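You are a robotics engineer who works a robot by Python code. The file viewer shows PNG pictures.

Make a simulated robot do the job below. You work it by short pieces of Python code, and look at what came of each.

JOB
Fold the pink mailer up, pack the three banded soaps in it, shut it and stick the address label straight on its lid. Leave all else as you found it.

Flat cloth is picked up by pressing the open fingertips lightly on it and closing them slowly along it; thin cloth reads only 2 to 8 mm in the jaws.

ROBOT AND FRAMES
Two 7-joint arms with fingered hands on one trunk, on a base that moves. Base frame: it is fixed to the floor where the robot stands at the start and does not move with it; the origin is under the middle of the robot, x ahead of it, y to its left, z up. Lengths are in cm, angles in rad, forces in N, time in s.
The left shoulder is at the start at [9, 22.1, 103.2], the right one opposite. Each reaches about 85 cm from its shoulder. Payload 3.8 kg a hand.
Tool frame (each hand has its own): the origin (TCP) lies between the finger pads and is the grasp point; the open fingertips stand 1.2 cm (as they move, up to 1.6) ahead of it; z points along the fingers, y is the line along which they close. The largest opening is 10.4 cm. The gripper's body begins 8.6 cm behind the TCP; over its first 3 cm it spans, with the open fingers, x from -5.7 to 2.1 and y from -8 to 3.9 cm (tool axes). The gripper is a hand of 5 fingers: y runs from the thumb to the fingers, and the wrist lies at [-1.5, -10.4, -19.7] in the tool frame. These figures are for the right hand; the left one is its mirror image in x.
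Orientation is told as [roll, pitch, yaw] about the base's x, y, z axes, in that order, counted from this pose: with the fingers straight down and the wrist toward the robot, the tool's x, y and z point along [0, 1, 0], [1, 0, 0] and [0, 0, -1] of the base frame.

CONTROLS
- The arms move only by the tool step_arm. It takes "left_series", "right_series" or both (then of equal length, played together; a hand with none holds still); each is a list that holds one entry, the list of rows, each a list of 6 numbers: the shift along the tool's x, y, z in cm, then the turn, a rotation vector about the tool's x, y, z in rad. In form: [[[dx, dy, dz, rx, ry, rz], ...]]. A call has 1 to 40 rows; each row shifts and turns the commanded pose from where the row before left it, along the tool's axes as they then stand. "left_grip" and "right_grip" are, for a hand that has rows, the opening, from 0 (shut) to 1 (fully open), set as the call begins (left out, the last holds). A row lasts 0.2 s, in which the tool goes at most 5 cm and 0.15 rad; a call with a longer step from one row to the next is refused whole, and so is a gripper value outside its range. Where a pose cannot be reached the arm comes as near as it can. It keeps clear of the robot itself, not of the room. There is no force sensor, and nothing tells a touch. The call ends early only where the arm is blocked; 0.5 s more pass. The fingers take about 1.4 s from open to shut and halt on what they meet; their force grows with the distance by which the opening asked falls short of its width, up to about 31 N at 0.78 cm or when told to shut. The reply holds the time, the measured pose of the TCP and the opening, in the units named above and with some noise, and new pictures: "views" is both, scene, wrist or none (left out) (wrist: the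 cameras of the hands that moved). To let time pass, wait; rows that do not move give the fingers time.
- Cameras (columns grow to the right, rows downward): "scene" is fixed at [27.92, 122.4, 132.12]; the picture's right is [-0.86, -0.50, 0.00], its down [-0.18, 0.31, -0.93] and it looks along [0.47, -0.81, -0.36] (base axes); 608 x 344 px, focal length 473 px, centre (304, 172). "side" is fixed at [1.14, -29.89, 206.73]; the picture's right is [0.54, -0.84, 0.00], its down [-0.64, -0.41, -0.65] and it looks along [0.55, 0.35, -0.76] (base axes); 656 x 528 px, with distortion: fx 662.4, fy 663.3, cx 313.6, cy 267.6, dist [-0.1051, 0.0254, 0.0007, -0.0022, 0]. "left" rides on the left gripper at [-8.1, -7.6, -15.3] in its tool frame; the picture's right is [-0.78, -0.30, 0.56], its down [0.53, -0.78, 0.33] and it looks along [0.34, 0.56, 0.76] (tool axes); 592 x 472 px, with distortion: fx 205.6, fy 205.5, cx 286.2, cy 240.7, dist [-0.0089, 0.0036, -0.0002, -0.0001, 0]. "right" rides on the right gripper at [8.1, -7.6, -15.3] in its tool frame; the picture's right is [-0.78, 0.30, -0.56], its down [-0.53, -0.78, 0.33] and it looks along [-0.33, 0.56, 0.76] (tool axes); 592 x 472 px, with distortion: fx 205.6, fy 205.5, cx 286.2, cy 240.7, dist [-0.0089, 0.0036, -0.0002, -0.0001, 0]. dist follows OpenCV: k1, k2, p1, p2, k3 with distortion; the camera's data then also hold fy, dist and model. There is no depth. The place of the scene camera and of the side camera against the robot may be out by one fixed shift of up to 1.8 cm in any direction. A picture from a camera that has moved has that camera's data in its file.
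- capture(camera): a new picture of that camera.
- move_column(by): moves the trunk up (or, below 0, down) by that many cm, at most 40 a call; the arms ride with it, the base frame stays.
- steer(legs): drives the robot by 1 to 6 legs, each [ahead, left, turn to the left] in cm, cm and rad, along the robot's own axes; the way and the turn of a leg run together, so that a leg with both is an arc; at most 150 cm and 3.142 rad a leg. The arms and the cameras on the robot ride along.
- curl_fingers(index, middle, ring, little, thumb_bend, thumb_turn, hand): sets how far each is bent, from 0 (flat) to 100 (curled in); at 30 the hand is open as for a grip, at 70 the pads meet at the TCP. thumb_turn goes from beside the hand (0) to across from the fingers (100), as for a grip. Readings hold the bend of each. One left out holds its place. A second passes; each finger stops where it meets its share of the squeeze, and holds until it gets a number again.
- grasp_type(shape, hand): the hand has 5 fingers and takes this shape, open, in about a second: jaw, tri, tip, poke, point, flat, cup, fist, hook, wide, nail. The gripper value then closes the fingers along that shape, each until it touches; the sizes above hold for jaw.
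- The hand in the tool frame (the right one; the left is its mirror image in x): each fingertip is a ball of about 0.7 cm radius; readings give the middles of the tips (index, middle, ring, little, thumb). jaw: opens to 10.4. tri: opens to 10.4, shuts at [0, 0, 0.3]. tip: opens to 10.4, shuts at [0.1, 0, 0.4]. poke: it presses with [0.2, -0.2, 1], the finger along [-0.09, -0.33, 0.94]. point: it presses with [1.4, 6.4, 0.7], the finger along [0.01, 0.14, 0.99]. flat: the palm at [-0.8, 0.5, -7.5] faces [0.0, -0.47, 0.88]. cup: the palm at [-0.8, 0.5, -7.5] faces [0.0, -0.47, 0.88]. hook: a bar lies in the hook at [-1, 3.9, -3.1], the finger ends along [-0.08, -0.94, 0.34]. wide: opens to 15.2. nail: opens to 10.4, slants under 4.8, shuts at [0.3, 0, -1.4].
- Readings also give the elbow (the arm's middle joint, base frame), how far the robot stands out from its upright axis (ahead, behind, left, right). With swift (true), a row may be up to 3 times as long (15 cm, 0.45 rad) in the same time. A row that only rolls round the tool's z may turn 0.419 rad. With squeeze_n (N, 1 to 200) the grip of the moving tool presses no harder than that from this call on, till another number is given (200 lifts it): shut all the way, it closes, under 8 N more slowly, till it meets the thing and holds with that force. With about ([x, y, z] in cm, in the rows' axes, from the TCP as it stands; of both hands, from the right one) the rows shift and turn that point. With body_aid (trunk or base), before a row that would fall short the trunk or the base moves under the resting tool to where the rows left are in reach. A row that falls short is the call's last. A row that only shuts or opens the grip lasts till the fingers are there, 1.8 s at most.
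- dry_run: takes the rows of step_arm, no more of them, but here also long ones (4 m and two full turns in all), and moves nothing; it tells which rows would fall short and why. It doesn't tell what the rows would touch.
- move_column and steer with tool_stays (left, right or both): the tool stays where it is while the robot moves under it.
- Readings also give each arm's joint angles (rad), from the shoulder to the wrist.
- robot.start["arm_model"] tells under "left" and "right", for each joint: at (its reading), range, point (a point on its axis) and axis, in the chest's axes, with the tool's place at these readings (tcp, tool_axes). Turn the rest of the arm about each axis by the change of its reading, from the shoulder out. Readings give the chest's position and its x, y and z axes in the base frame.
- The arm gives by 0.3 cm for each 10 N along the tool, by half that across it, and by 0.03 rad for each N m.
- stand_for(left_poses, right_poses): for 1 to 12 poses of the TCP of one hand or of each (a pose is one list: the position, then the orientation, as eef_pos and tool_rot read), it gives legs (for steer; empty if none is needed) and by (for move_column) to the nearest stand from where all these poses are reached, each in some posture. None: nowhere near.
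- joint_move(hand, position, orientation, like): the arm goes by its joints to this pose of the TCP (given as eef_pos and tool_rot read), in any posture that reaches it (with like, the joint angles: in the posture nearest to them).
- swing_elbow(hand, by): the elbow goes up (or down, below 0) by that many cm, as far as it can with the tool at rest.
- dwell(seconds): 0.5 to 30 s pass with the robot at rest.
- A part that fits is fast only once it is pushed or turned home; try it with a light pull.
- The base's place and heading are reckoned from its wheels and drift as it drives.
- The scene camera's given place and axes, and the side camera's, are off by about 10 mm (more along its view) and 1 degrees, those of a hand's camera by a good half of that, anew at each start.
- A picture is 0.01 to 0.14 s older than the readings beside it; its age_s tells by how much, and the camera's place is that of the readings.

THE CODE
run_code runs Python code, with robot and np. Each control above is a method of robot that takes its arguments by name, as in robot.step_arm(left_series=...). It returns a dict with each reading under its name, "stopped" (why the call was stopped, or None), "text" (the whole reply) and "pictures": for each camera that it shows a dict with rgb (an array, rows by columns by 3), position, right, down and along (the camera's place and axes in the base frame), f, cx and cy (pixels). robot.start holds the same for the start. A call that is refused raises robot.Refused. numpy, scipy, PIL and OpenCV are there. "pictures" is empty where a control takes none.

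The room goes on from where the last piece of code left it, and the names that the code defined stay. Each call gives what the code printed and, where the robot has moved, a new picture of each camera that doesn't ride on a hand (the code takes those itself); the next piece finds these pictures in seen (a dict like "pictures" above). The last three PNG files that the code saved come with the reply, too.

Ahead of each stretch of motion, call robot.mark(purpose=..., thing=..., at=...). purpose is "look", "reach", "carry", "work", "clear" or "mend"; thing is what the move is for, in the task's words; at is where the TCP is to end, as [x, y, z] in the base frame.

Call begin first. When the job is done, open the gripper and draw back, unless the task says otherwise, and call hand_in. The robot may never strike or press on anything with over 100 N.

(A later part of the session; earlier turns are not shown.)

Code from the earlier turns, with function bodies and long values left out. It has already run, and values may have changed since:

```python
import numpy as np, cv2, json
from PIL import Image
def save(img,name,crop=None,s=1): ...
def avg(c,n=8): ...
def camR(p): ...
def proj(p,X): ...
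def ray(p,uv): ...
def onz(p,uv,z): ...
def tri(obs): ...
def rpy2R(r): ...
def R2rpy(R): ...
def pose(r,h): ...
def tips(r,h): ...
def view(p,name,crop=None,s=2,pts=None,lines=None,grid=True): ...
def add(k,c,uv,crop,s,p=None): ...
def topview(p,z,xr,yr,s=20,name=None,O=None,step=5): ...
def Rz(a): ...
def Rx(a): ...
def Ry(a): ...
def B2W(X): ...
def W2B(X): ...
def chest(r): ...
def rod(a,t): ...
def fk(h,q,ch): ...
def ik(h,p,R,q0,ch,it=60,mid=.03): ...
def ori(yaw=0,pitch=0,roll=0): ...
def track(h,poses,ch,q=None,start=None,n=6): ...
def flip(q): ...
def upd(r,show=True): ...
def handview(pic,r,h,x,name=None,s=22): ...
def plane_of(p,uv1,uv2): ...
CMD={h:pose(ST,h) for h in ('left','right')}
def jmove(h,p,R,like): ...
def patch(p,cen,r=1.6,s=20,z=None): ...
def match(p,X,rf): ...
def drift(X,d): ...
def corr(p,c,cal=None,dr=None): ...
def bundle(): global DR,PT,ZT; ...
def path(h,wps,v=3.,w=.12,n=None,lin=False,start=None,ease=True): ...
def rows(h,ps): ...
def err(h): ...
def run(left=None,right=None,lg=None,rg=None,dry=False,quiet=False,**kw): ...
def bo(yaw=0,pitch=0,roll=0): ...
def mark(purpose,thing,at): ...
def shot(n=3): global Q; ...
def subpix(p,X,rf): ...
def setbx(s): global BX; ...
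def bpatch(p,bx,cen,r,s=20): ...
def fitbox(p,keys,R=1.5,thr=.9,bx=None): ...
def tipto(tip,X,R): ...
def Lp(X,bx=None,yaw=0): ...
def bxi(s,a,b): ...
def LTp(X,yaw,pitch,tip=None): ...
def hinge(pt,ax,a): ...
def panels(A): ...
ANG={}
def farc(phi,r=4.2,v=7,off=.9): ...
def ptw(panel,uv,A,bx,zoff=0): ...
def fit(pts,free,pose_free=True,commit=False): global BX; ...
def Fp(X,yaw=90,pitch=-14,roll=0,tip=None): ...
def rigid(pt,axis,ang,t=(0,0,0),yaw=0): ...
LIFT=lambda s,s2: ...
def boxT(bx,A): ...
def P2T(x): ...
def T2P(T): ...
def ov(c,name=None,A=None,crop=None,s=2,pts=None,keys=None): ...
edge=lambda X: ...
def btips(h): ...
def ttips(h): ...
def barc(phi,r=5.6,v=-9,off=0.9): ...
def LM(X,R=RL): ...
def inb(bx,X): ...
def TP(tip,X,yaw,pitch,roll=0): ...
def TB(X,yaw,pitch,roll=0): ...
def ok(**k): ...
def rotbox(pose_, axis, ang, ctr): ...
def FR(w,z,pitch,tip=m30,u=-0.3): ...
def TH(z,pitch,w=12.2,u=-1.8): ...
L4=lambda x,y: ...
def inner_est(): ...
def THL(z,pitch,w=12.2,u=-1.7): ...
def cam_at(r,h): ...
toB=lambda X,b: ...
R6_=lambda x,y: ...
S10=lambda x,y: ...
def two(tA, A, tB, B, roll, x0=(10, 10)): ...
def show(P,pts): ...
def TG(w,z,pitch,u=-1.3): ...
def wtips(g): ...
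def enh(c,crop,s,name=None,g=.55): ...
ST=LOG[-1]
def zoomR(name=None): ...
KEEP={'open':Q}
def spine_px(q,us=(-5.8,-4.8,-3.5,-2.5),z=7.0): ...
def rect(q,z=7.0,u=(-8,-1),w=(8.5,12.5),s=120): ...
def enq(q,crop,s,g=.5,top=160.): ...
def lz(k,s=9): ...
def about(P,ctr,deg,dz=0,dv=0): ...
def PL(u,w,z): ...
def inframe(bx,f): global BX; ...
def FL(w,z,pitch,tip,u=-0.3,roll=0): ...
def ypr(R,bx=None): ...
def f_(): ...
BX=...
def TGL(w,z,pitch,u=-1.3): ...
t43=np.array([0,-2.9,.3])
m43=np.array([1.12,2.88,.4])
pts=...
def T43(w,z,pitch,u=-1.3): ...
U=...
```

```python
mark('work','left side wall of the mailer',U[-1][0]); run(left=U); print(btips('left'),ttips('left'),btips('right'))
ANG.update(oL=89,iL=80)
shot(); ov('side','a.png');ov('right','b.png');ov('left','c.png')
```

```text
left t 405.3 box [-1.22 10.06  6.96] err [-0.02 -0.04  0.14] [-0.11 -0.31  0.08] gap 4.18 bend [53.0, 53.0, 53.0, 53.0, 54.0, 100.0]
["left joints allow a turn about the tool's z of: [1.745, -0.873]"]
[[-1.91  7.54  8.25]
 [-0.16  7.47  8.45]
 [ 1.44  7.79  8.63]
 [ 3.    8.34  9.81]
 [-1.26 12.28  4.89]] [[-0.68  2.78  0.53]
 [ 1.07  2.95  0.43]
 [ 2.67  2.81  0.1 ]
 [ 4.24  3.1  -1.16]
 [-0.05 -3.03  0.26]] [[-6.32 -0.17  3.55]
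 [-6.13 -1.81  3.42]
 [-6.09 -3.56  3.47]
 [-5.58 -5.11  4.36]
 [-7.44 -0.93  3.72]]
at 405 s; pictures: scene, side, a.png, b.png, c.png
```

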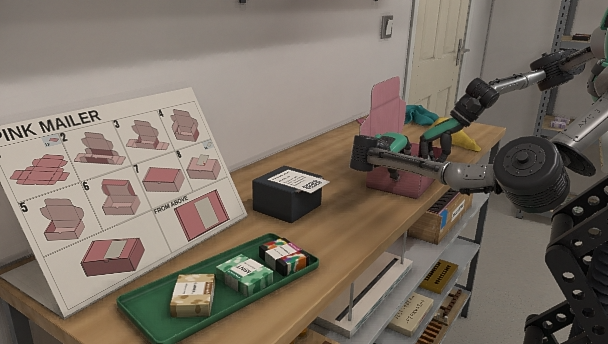

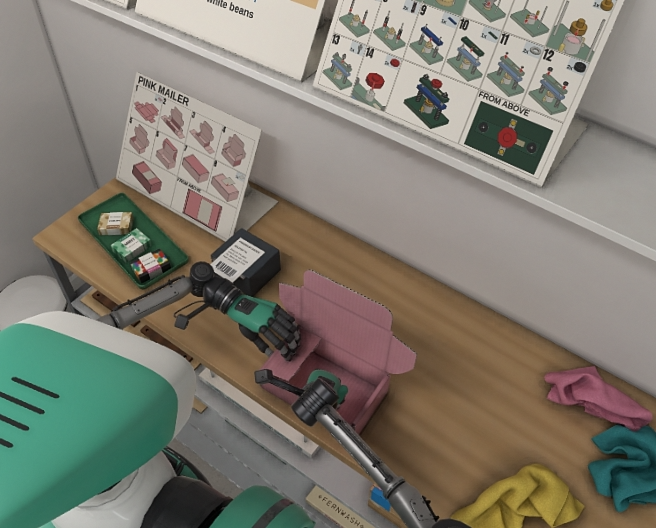

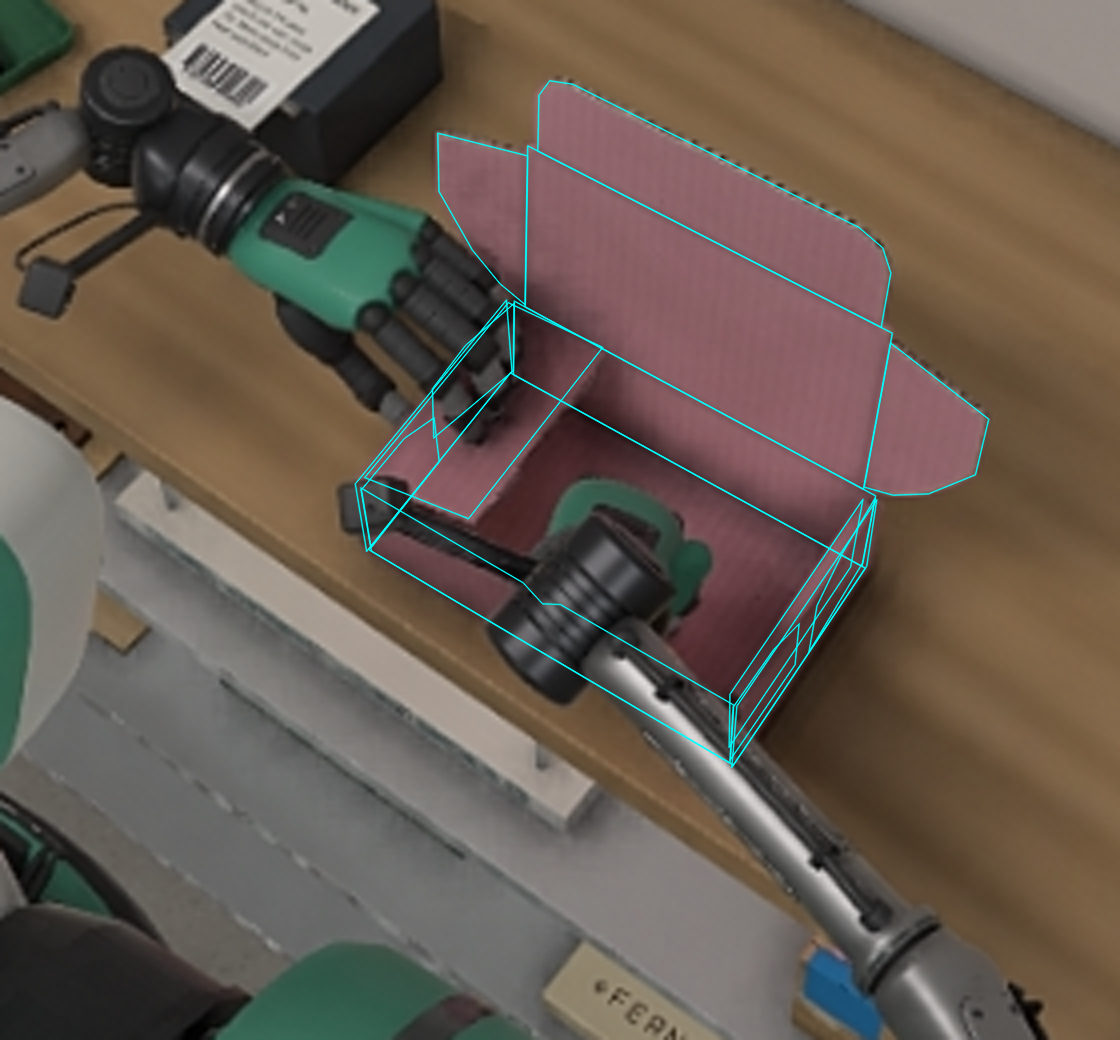

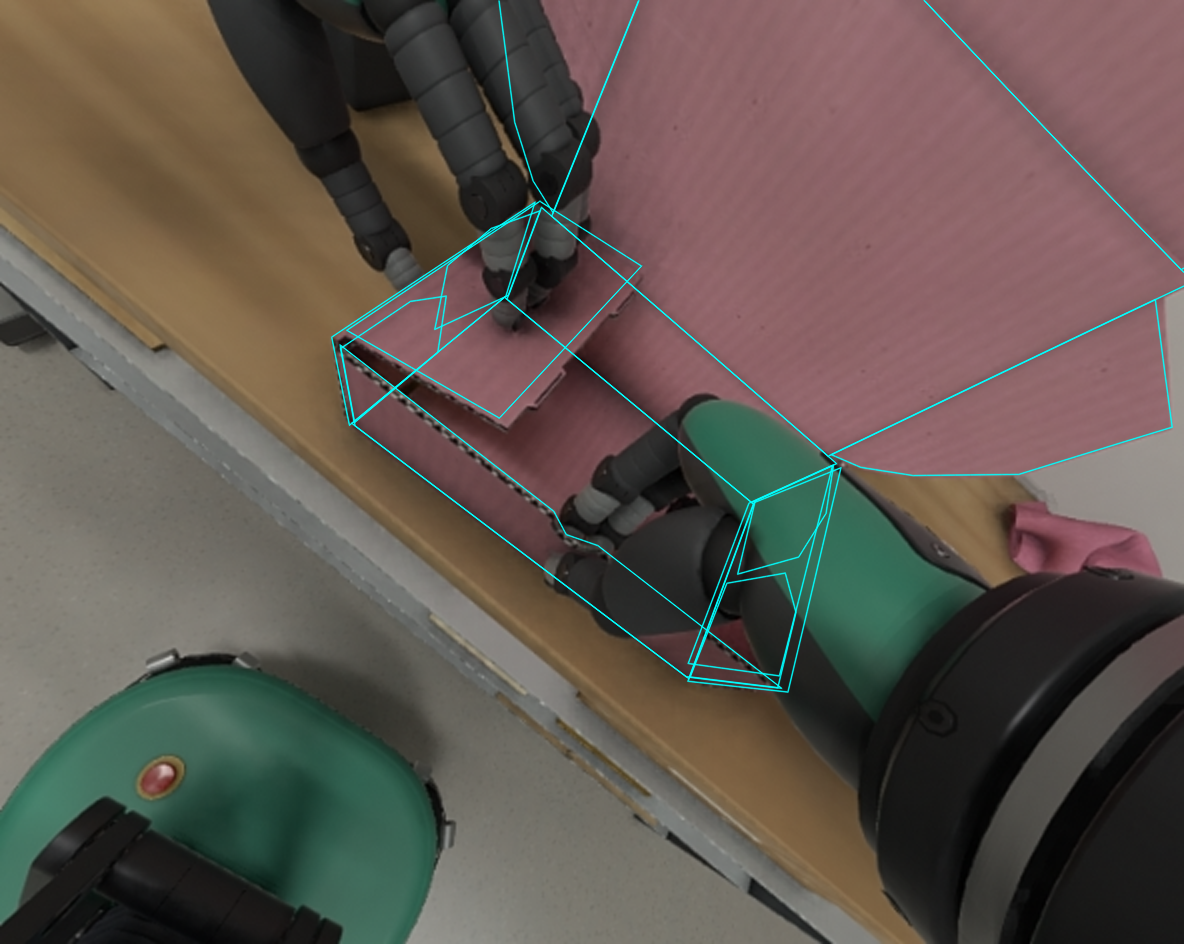

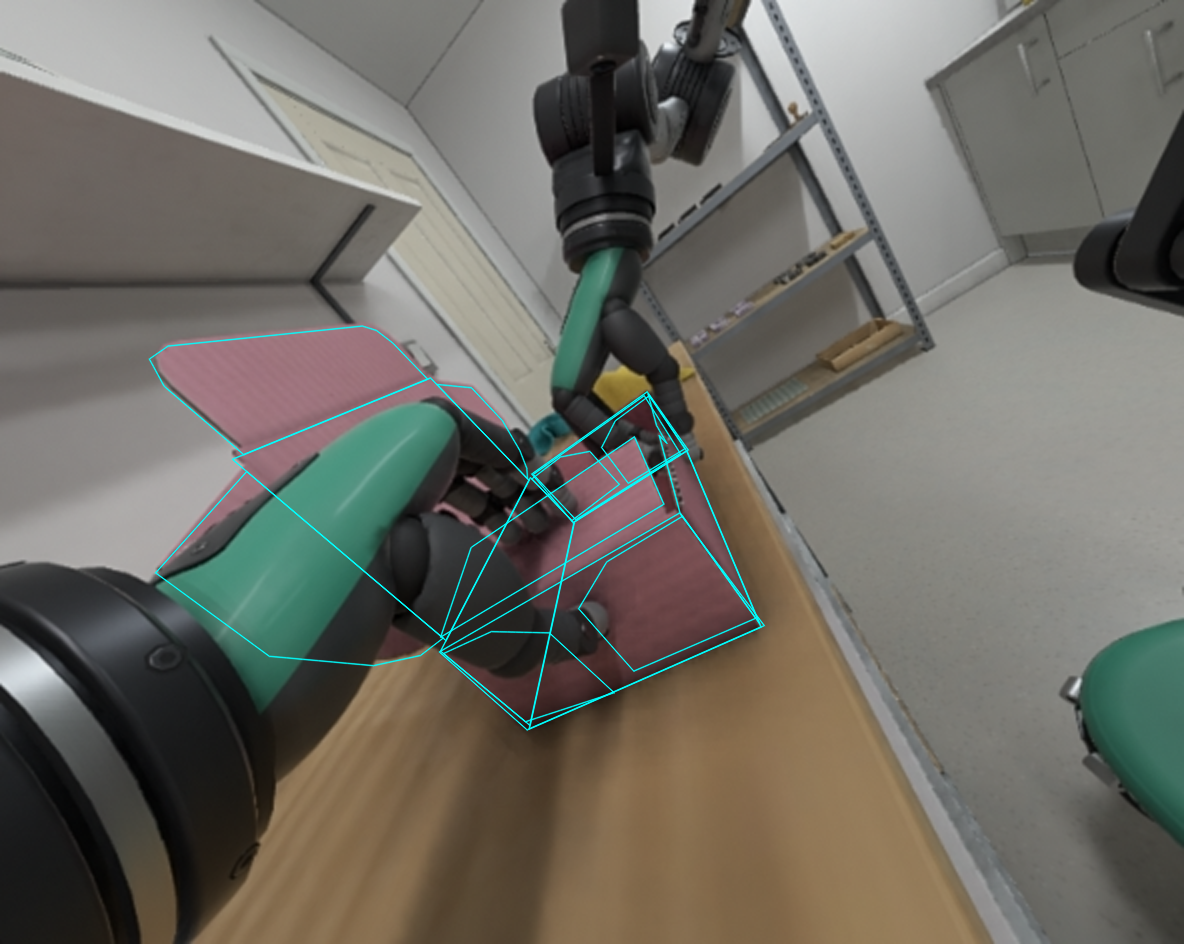

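```python
U=path('left',[T43(12.08,4.7,-24,-1.1),T43(12.03,4.2,-11,-1.05),T43(12.0,3.4,0,-1)],v=1,w=.09)
if ok(left=U):
    mark('work','left inner wall of the mailer',U[-1][0]); run(left=U); print(btips('left'),ttips('left'),btips('right'))
    ANG.update(oL=90,iL=135)
    shot(); ov('side','a.png');ov('right','b.png');ov('left','c.png')
```

```text
every row is in reach
left fingertips at the last pose, as now bent (base frame): [[58.1, 13.4, 89.1], [59.8, 13.3, 89.2], [61.4, 13.3, 89.5], [62.9, 13.0, 90.8], [58.8, 19.2, 89.3]]
left t 407.6 box [-1.    9.34  3.84] err [0.   0.24 0.14] [ 0.23 -0.23  0.12] gap 4.05 bend [57.0, 55.0, 58.0, 58.0, 53.0, 100.0]
["left joints allow a turn about the tool's z of: [2.094, -2.618]"]
[[-1.58  6.78  3.47]
 [ 0.13  6.73  3.54]
 [ 1.69  7.09  3.69]
 [ 3.19  6.81  5.07]
 [-0.98 12.02  3.58]] [[-0.59  2.56  0.36]
 [ 1.12  2.61  0.29]
 [ 2.68  2.26  0.15]
 [ 4.19  2.53 -1.22]
 [ 0.02 -2.68  0.27]] [[-6.32 -0.17  3.55]
 [-6.13 -1.81  3.42]
 [-6.09 -3.56  3.47]
 [-5.58 -5.11  4.36]
 [-7.44 -0.93  3.72]]
at 408 s; pictures: scene, side, a.png, b.png, c.png
```

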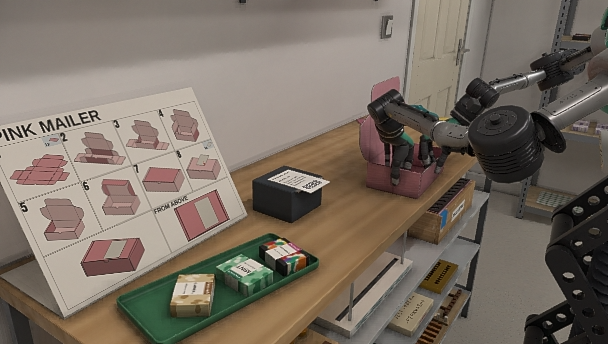

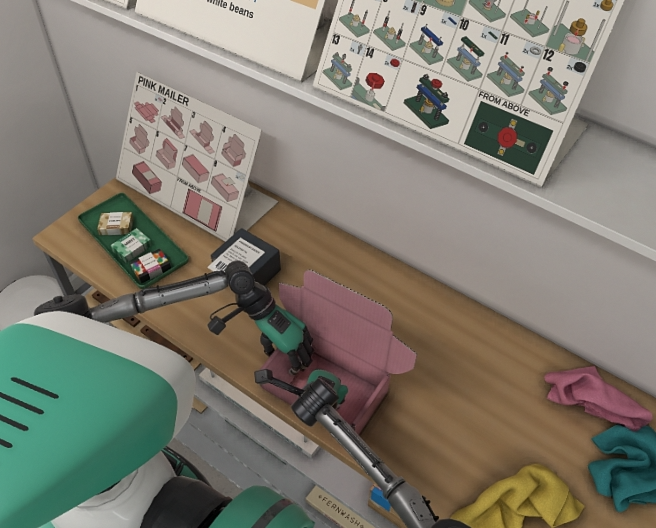

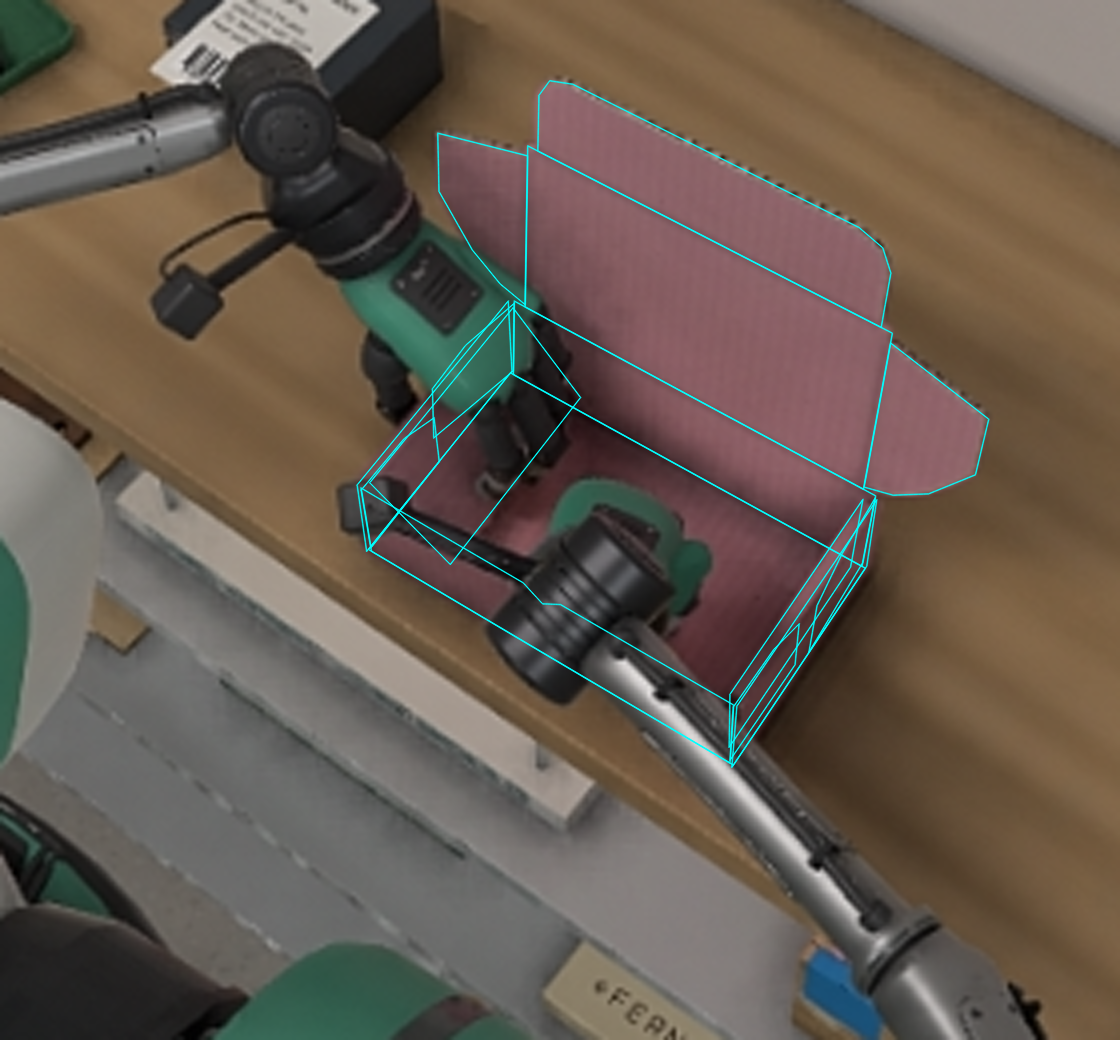

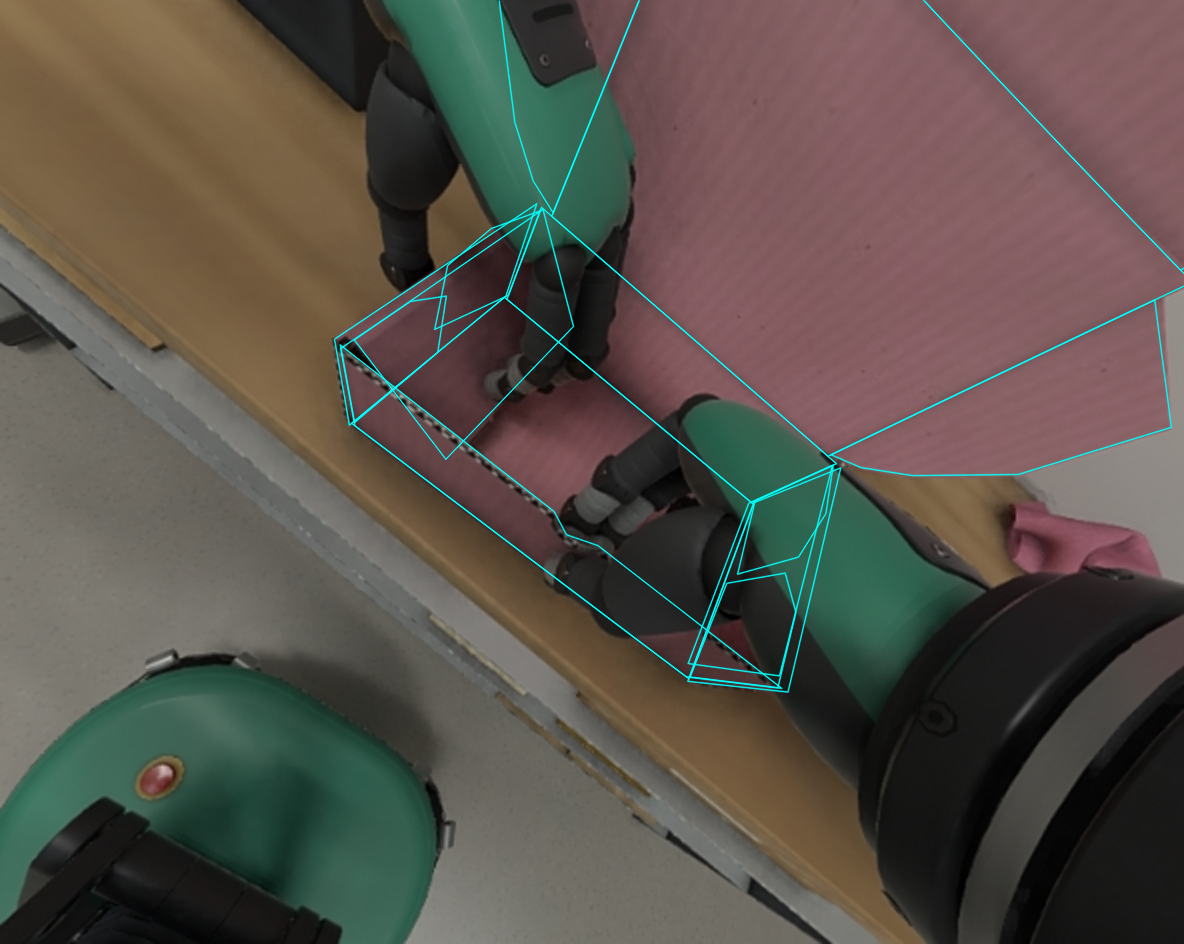

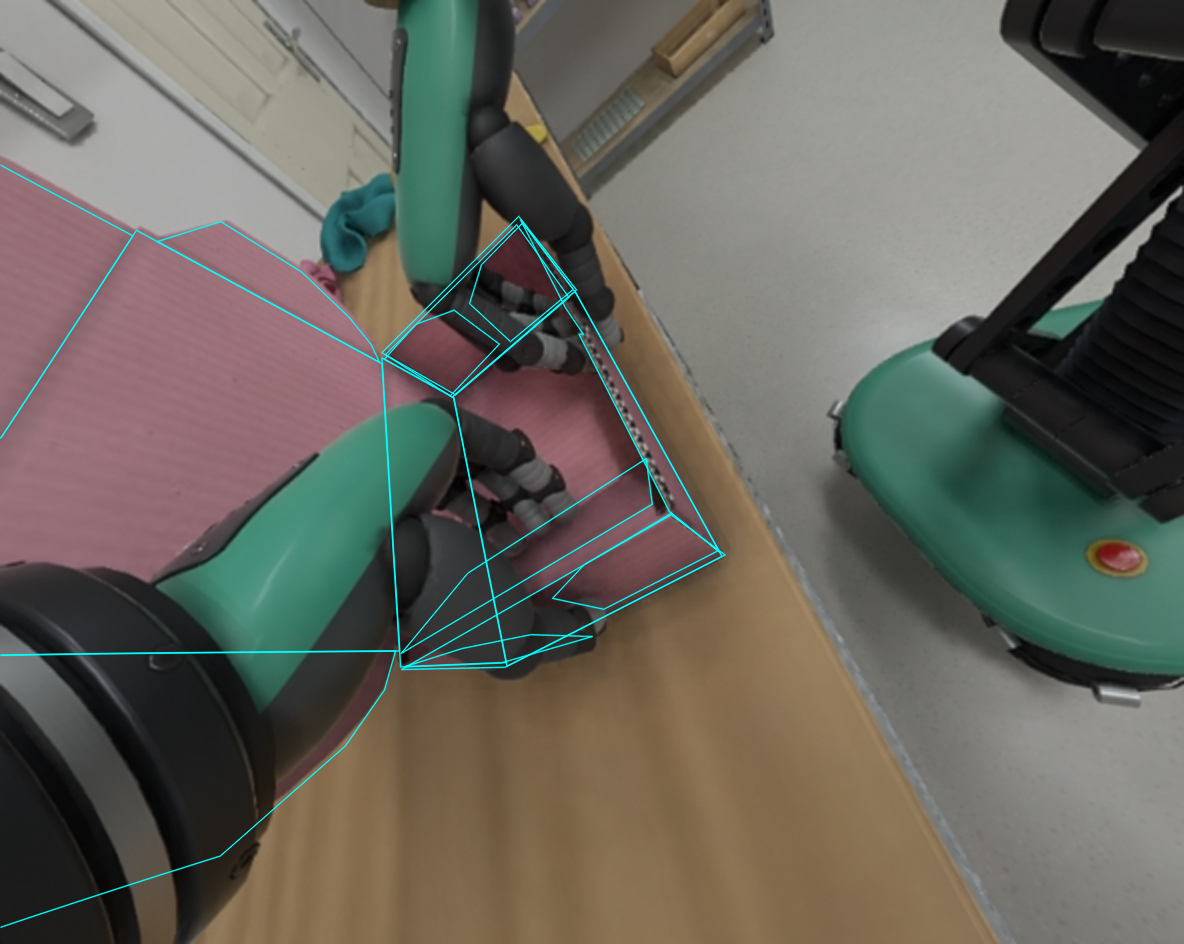

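```python
U=path('left',[TB([-1,10.1,2.9],-90,-1,0),TB([-1,10.92,2.25],-90,-7,0)],n=10,ease=False); U+=[U[-1]]*3
if ok(left=U):
    mark('work','left inner wall of the mailer',U[-1][0]); run(left=U,lg=0); print(btips('left'),ttips('left'),btips('right'))
    ANG.update(oL=90,iL=180)
    shot(); ov('side','a.png');ov('right','b.png');ov('left','c.png')
```

```text
every row is in reach
left fingertips at the last pose, as now bent (base frame): [[58.2, 15.5, 88.1], [59.9, 15.3, 88.2], [61.5, 15.7, 88.4], [63.0, 15.6, 89.7], [58.9, 20.8, 87.6]]
left t 410.7 box [-0.78 11.36  2.62] err [0.23 0.43 0.37] [ 0.29 -0.29  0.09] gap 2.01 bend [70.0, 69.0, 66.0, 65.0, 64.0, 100.0]
["left joints allow a turn about the tool's z of: [2.094, -2.793]"]
[[-1.23 10.18  2.67]
 [ 0.12 10.14  2.69]
 [ 1.88 10.01  2.92]
 [ 3.37  9.87  4.02]
 [-0.73 12.11  2.68]] [[-0.46  1.17  0.08]
 [ 0.89  1.22  0.08]
 [ 2.66  1.37 -0.13]
 [ 4.15  1.64 -1.2 ]
 [ 0.05 -0.74 -0.15]] [[-6.3  -0.2   3.55]
 [-6.15 -1.69  3.34]
 [-6.08 -3.59  3.47]
 [-5.57 -5.14  4.37]
 [-7.39 -0.99  3.61]]
at 411 s; pictures: scene, side, a.png, b.png, c.png
```

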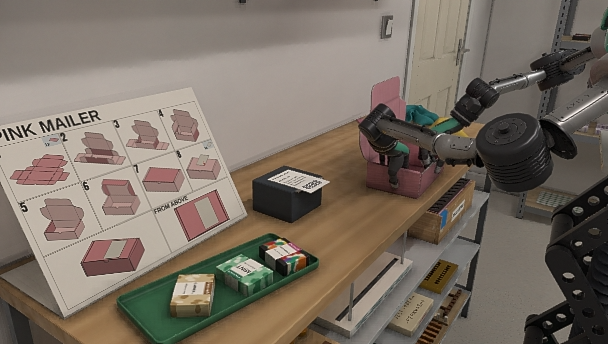

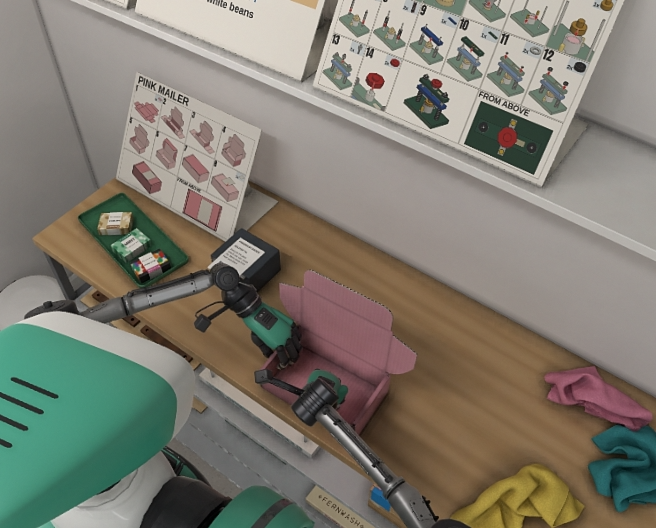

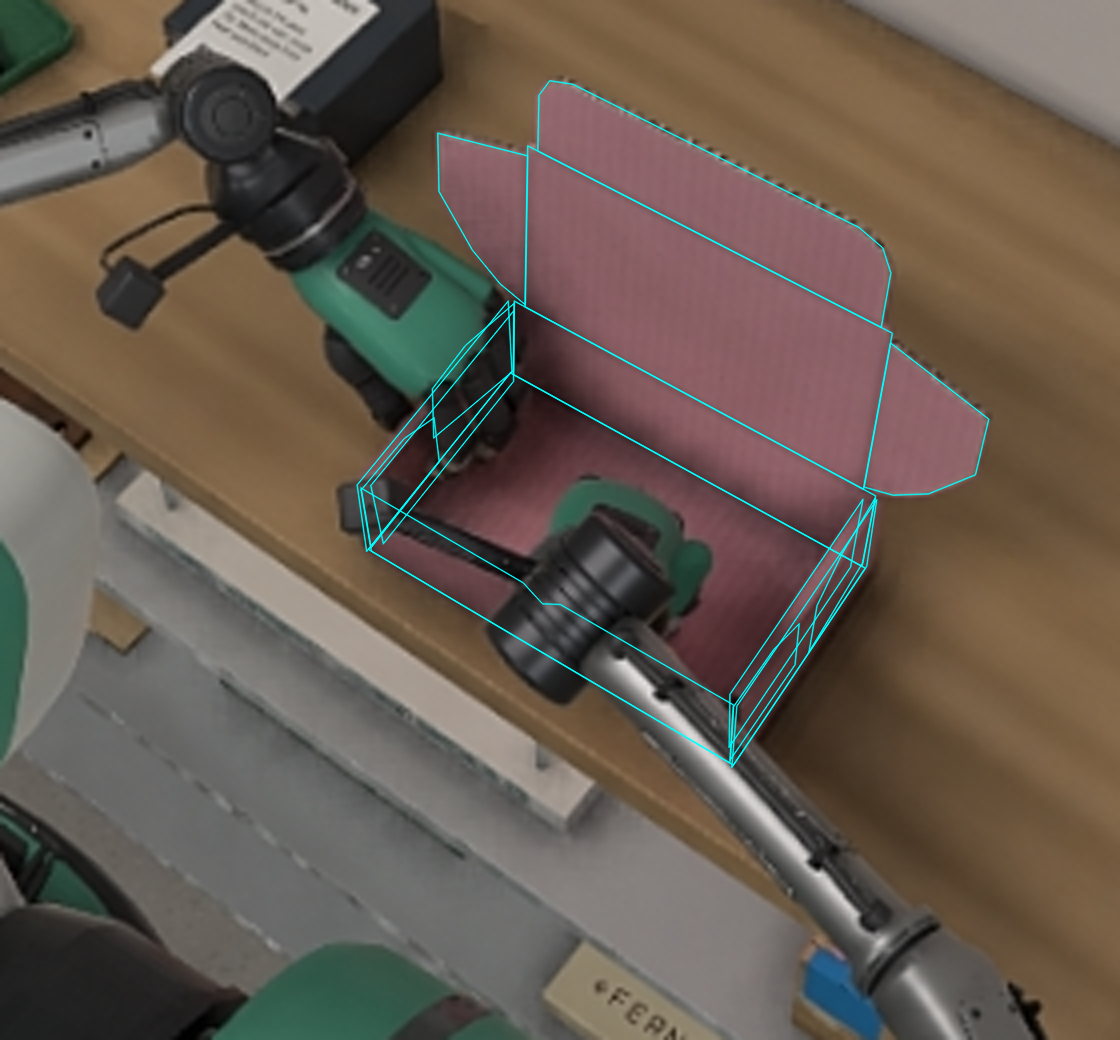

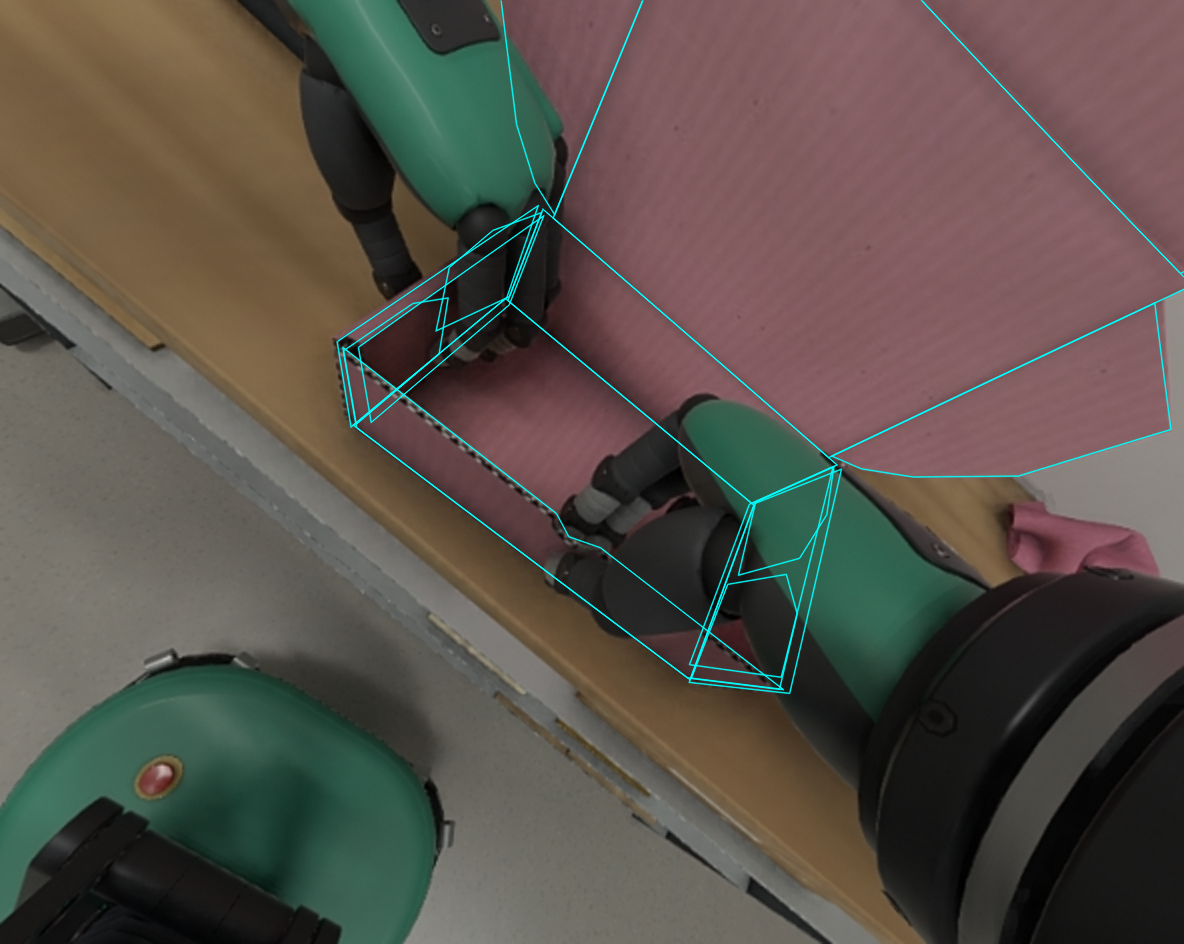

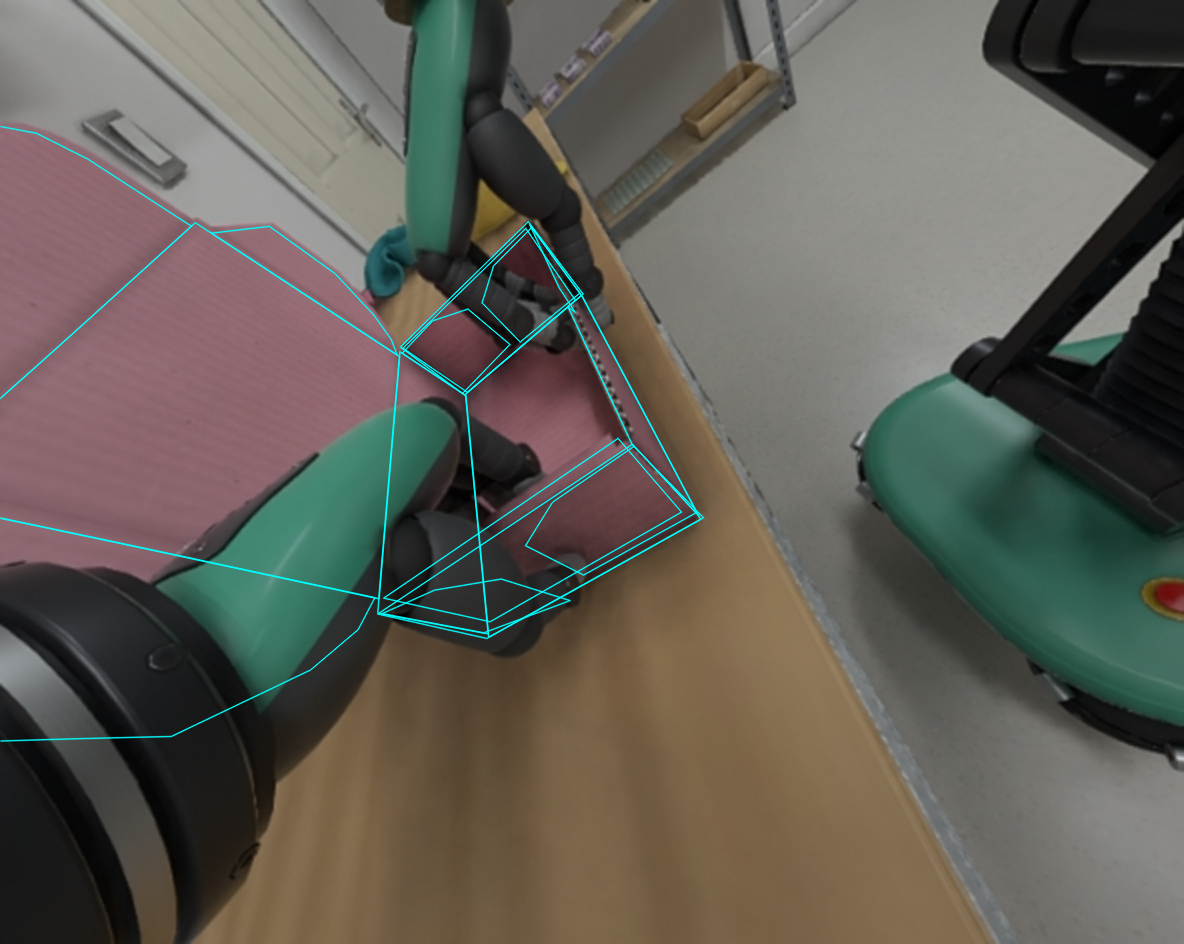

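```python
def rectL(q,z=7.0,u=(-8,-1),w=(8.5,12.5),s=120):
    U,W=np.meshgrid(np.arange(u[0],u[1],1/s),np.arange(w[0],w[1],1/s))
    R=Rz(BX['th']); X=np.stack([U,W,np.full_like(U,z)],-1).reshape(-1,3)@R.T+BX['c']
    px=(proj(q,X)-.5).astype(np.float32).reshape(*U.shape,2)
    im=cv2.remap(q['rgb'],px[...,0],px[...,1],cv2.INTER_CUBIC); im=(np.clip(im/160.,0,1)**.8*255).astype(np.uint8)
    for ww in np.arange(np.ceil(w[0]*2)/2,w[1],.5): y=int((ww-w[0])*s); cv2.line(im,(0,y),(40,y),(0,255,255),1); cv2.putText(im,str(ww),(42,y+4),0,.45,(0,255,255),1)
    return im
shot(6)
Image.fromarray(np.vstack([rectL(Q['left']),rectL(Q['right'])])).save('a.png')
enh('right',(155,110,285,225),9,'b.png'); enh('left',(250,190,370,310),9,'c.png'); KEEP['L_unl']=Q
```

```text
at 411 s; pictures: a.png, b.png, c.png
```

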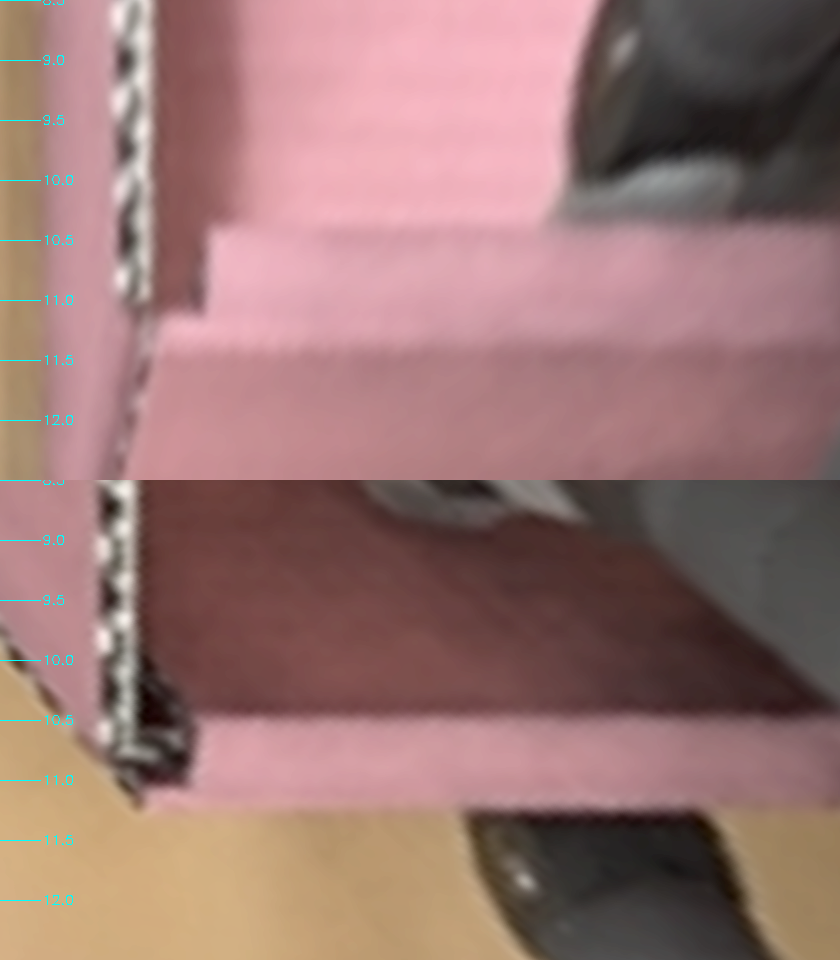

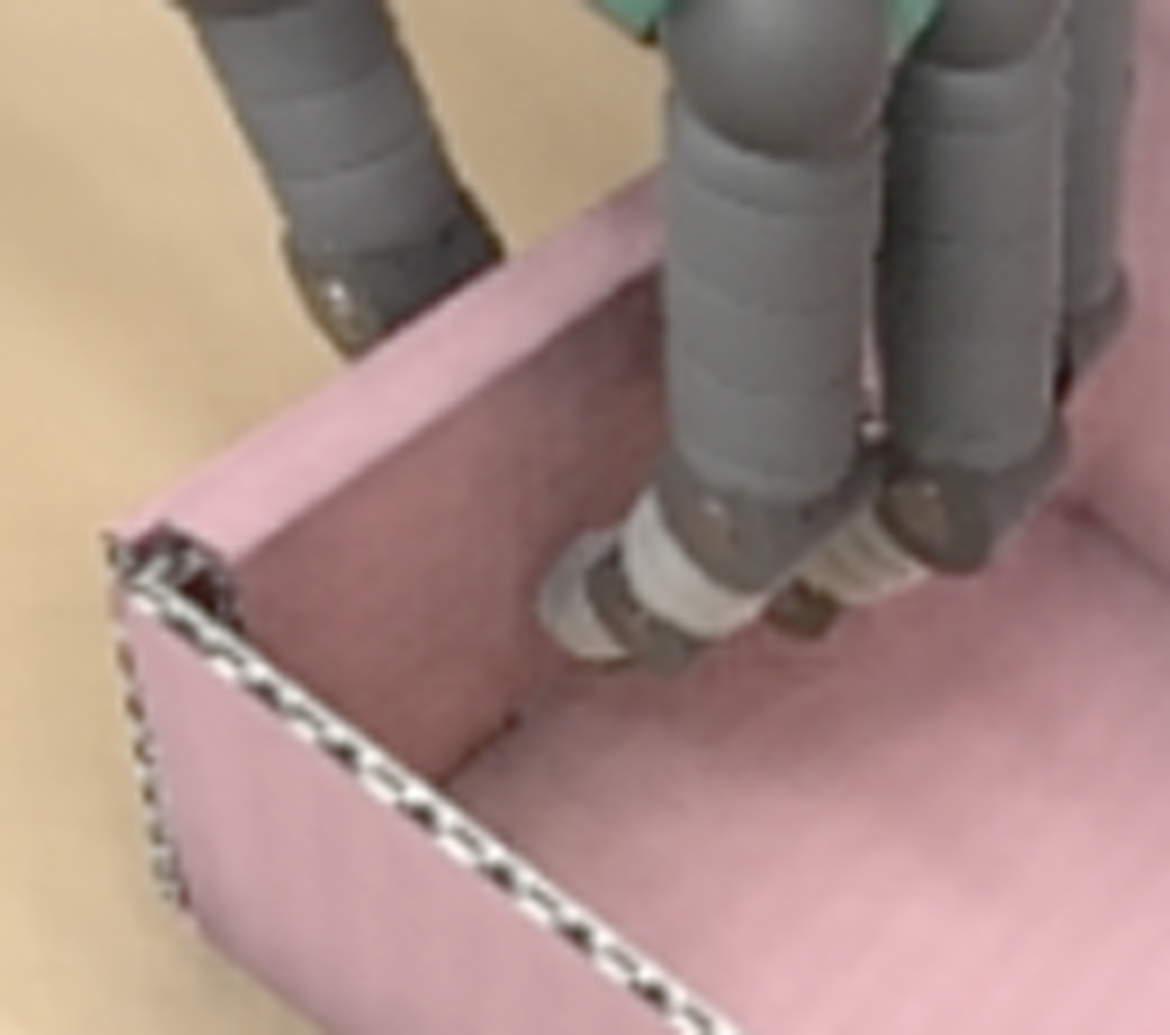

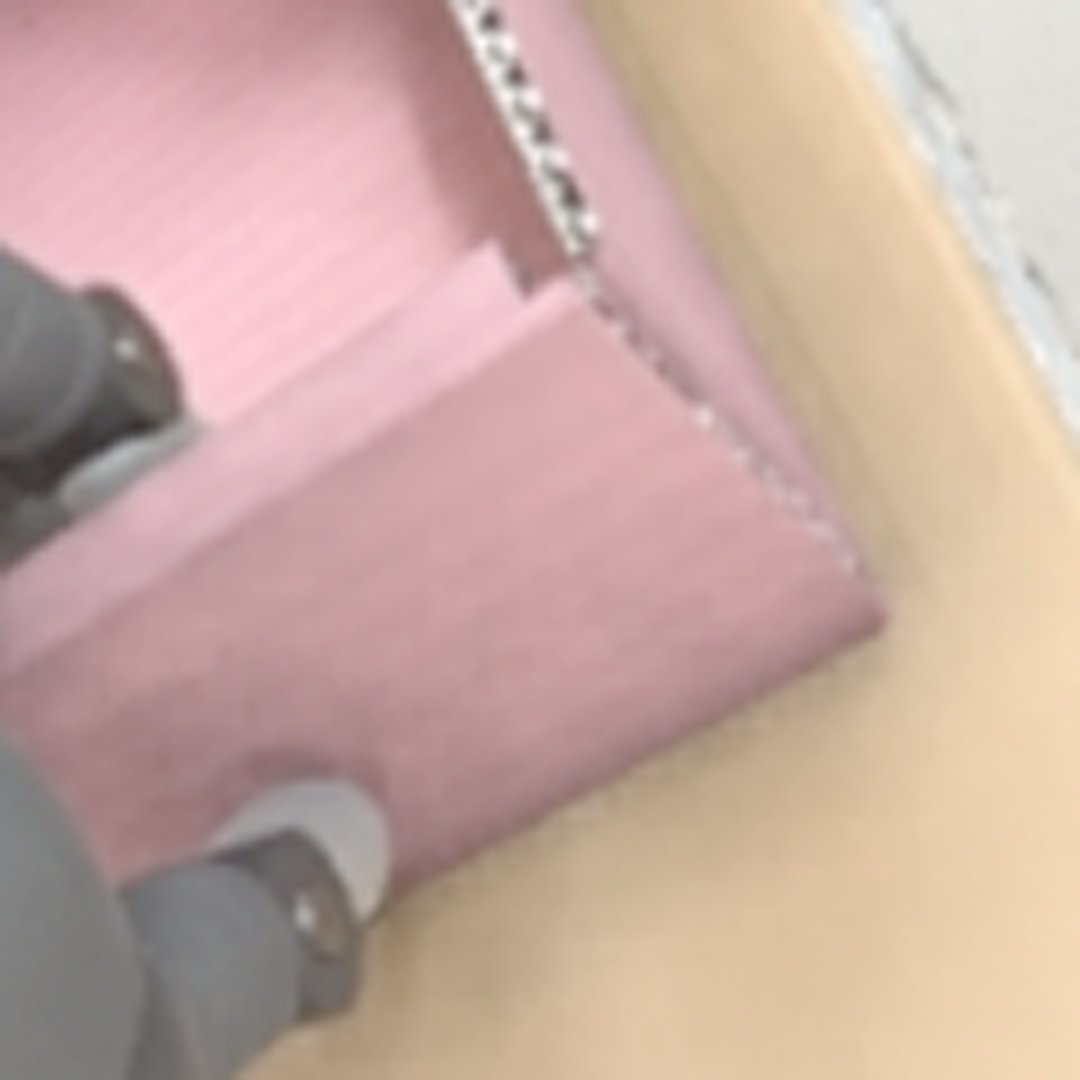

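```python
ptR=np.array([1.43,6.51,-.06])
def PR(u,w,z): return TP(ptR,[u,w,z],12,0,12)
p,R=pose(ST,'right'); X=W2B(p); y,pt,ro=ypr(CMD['right'][1])
R1=path('right',[TB(X+[0,0,-.05],y,pt,ro)],n=2); R1+=[R1[-1]]*4
R2=path('right',[TB(X+[0,0,4.6],y,2,ro),TB([-9,1.5,11.6],12,0,12)],start=R1[-1],v=2.2)
Lr=path('left',[TB([-.8,11.3,2.25],-90,-7,0)],n=3)
R3=path('right',[PR(-4.6,10.9,9.6)],start=R2[-1],v=2.2); R4=path('right',[PR(-4.6,10.6,5.5)],start=R3[-1],v=1)
print(ok(left=Lr,right=R1+R2+R3+R4))
mark('reach','top of the left side wall',R3[-1][0])
run(left=Lr,right=R1+R2,rg=0.19); print(btips('left'),btips('right'))
shot(); ov('side','a.png');ov('left','c.png')
```

```text
every row is in reach
left fingertips at the last pose, as now bent (base frame): [[58.4, 17.3, 88.1], [60.1, 17.2, 88.2], [61.7, 17.1, 88.5], [63.2, 16.9, 89.6], [59.0, 19.2, 88.2]]
right fingertips at the last pose, as now bent (base frame): [[49.4, 16.0, 90.9], [49.6, 14.4, 90.6], [49.7, 12.6, 90.7], [50.1, 11.0, 91.6], [48.3, 15.3, 90.9]]
True
left t 414.2 box [-0.72 11.28  2.71] err [ 0.07 -0.03  0.46] [ 0.18  0.05 -0.06] gap 1.49 bend [69.0, 69.0, 68.0, 67.0, 66.0, 100.0]
right t 414.2 box [-9.1   1.69 11.77] err [-0.1   0.19  0.17] [-0.15  0.03  0.16] gap 2.92 bend [59.0, 59.0, 59.0, 59.0, 59.0, 100.0]
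["left joints allow a turn about the tool's z of: [2.094, -2.443]", "right joints allow a turn about the tool's z of: [1.745, -4.014]"]
[[-1.52 10.2   2.63]
 [ 0.26 10.21  2.75]
 [ 1.99 10.06  2.92]
 [ 3.54 10.16  4.16]
 [-0.83 11.93  2.49]] [[ -7.11   2.81  11.42]
 [ -6.75   1.2   11.14]
 [ -6.39  -0.54  11.18]
 [ -5.74  -2.23  12.12]
 [-11.25   1.45  11.5 ]]
at 414 s; pictures: scene, side, a.png, c.png
```

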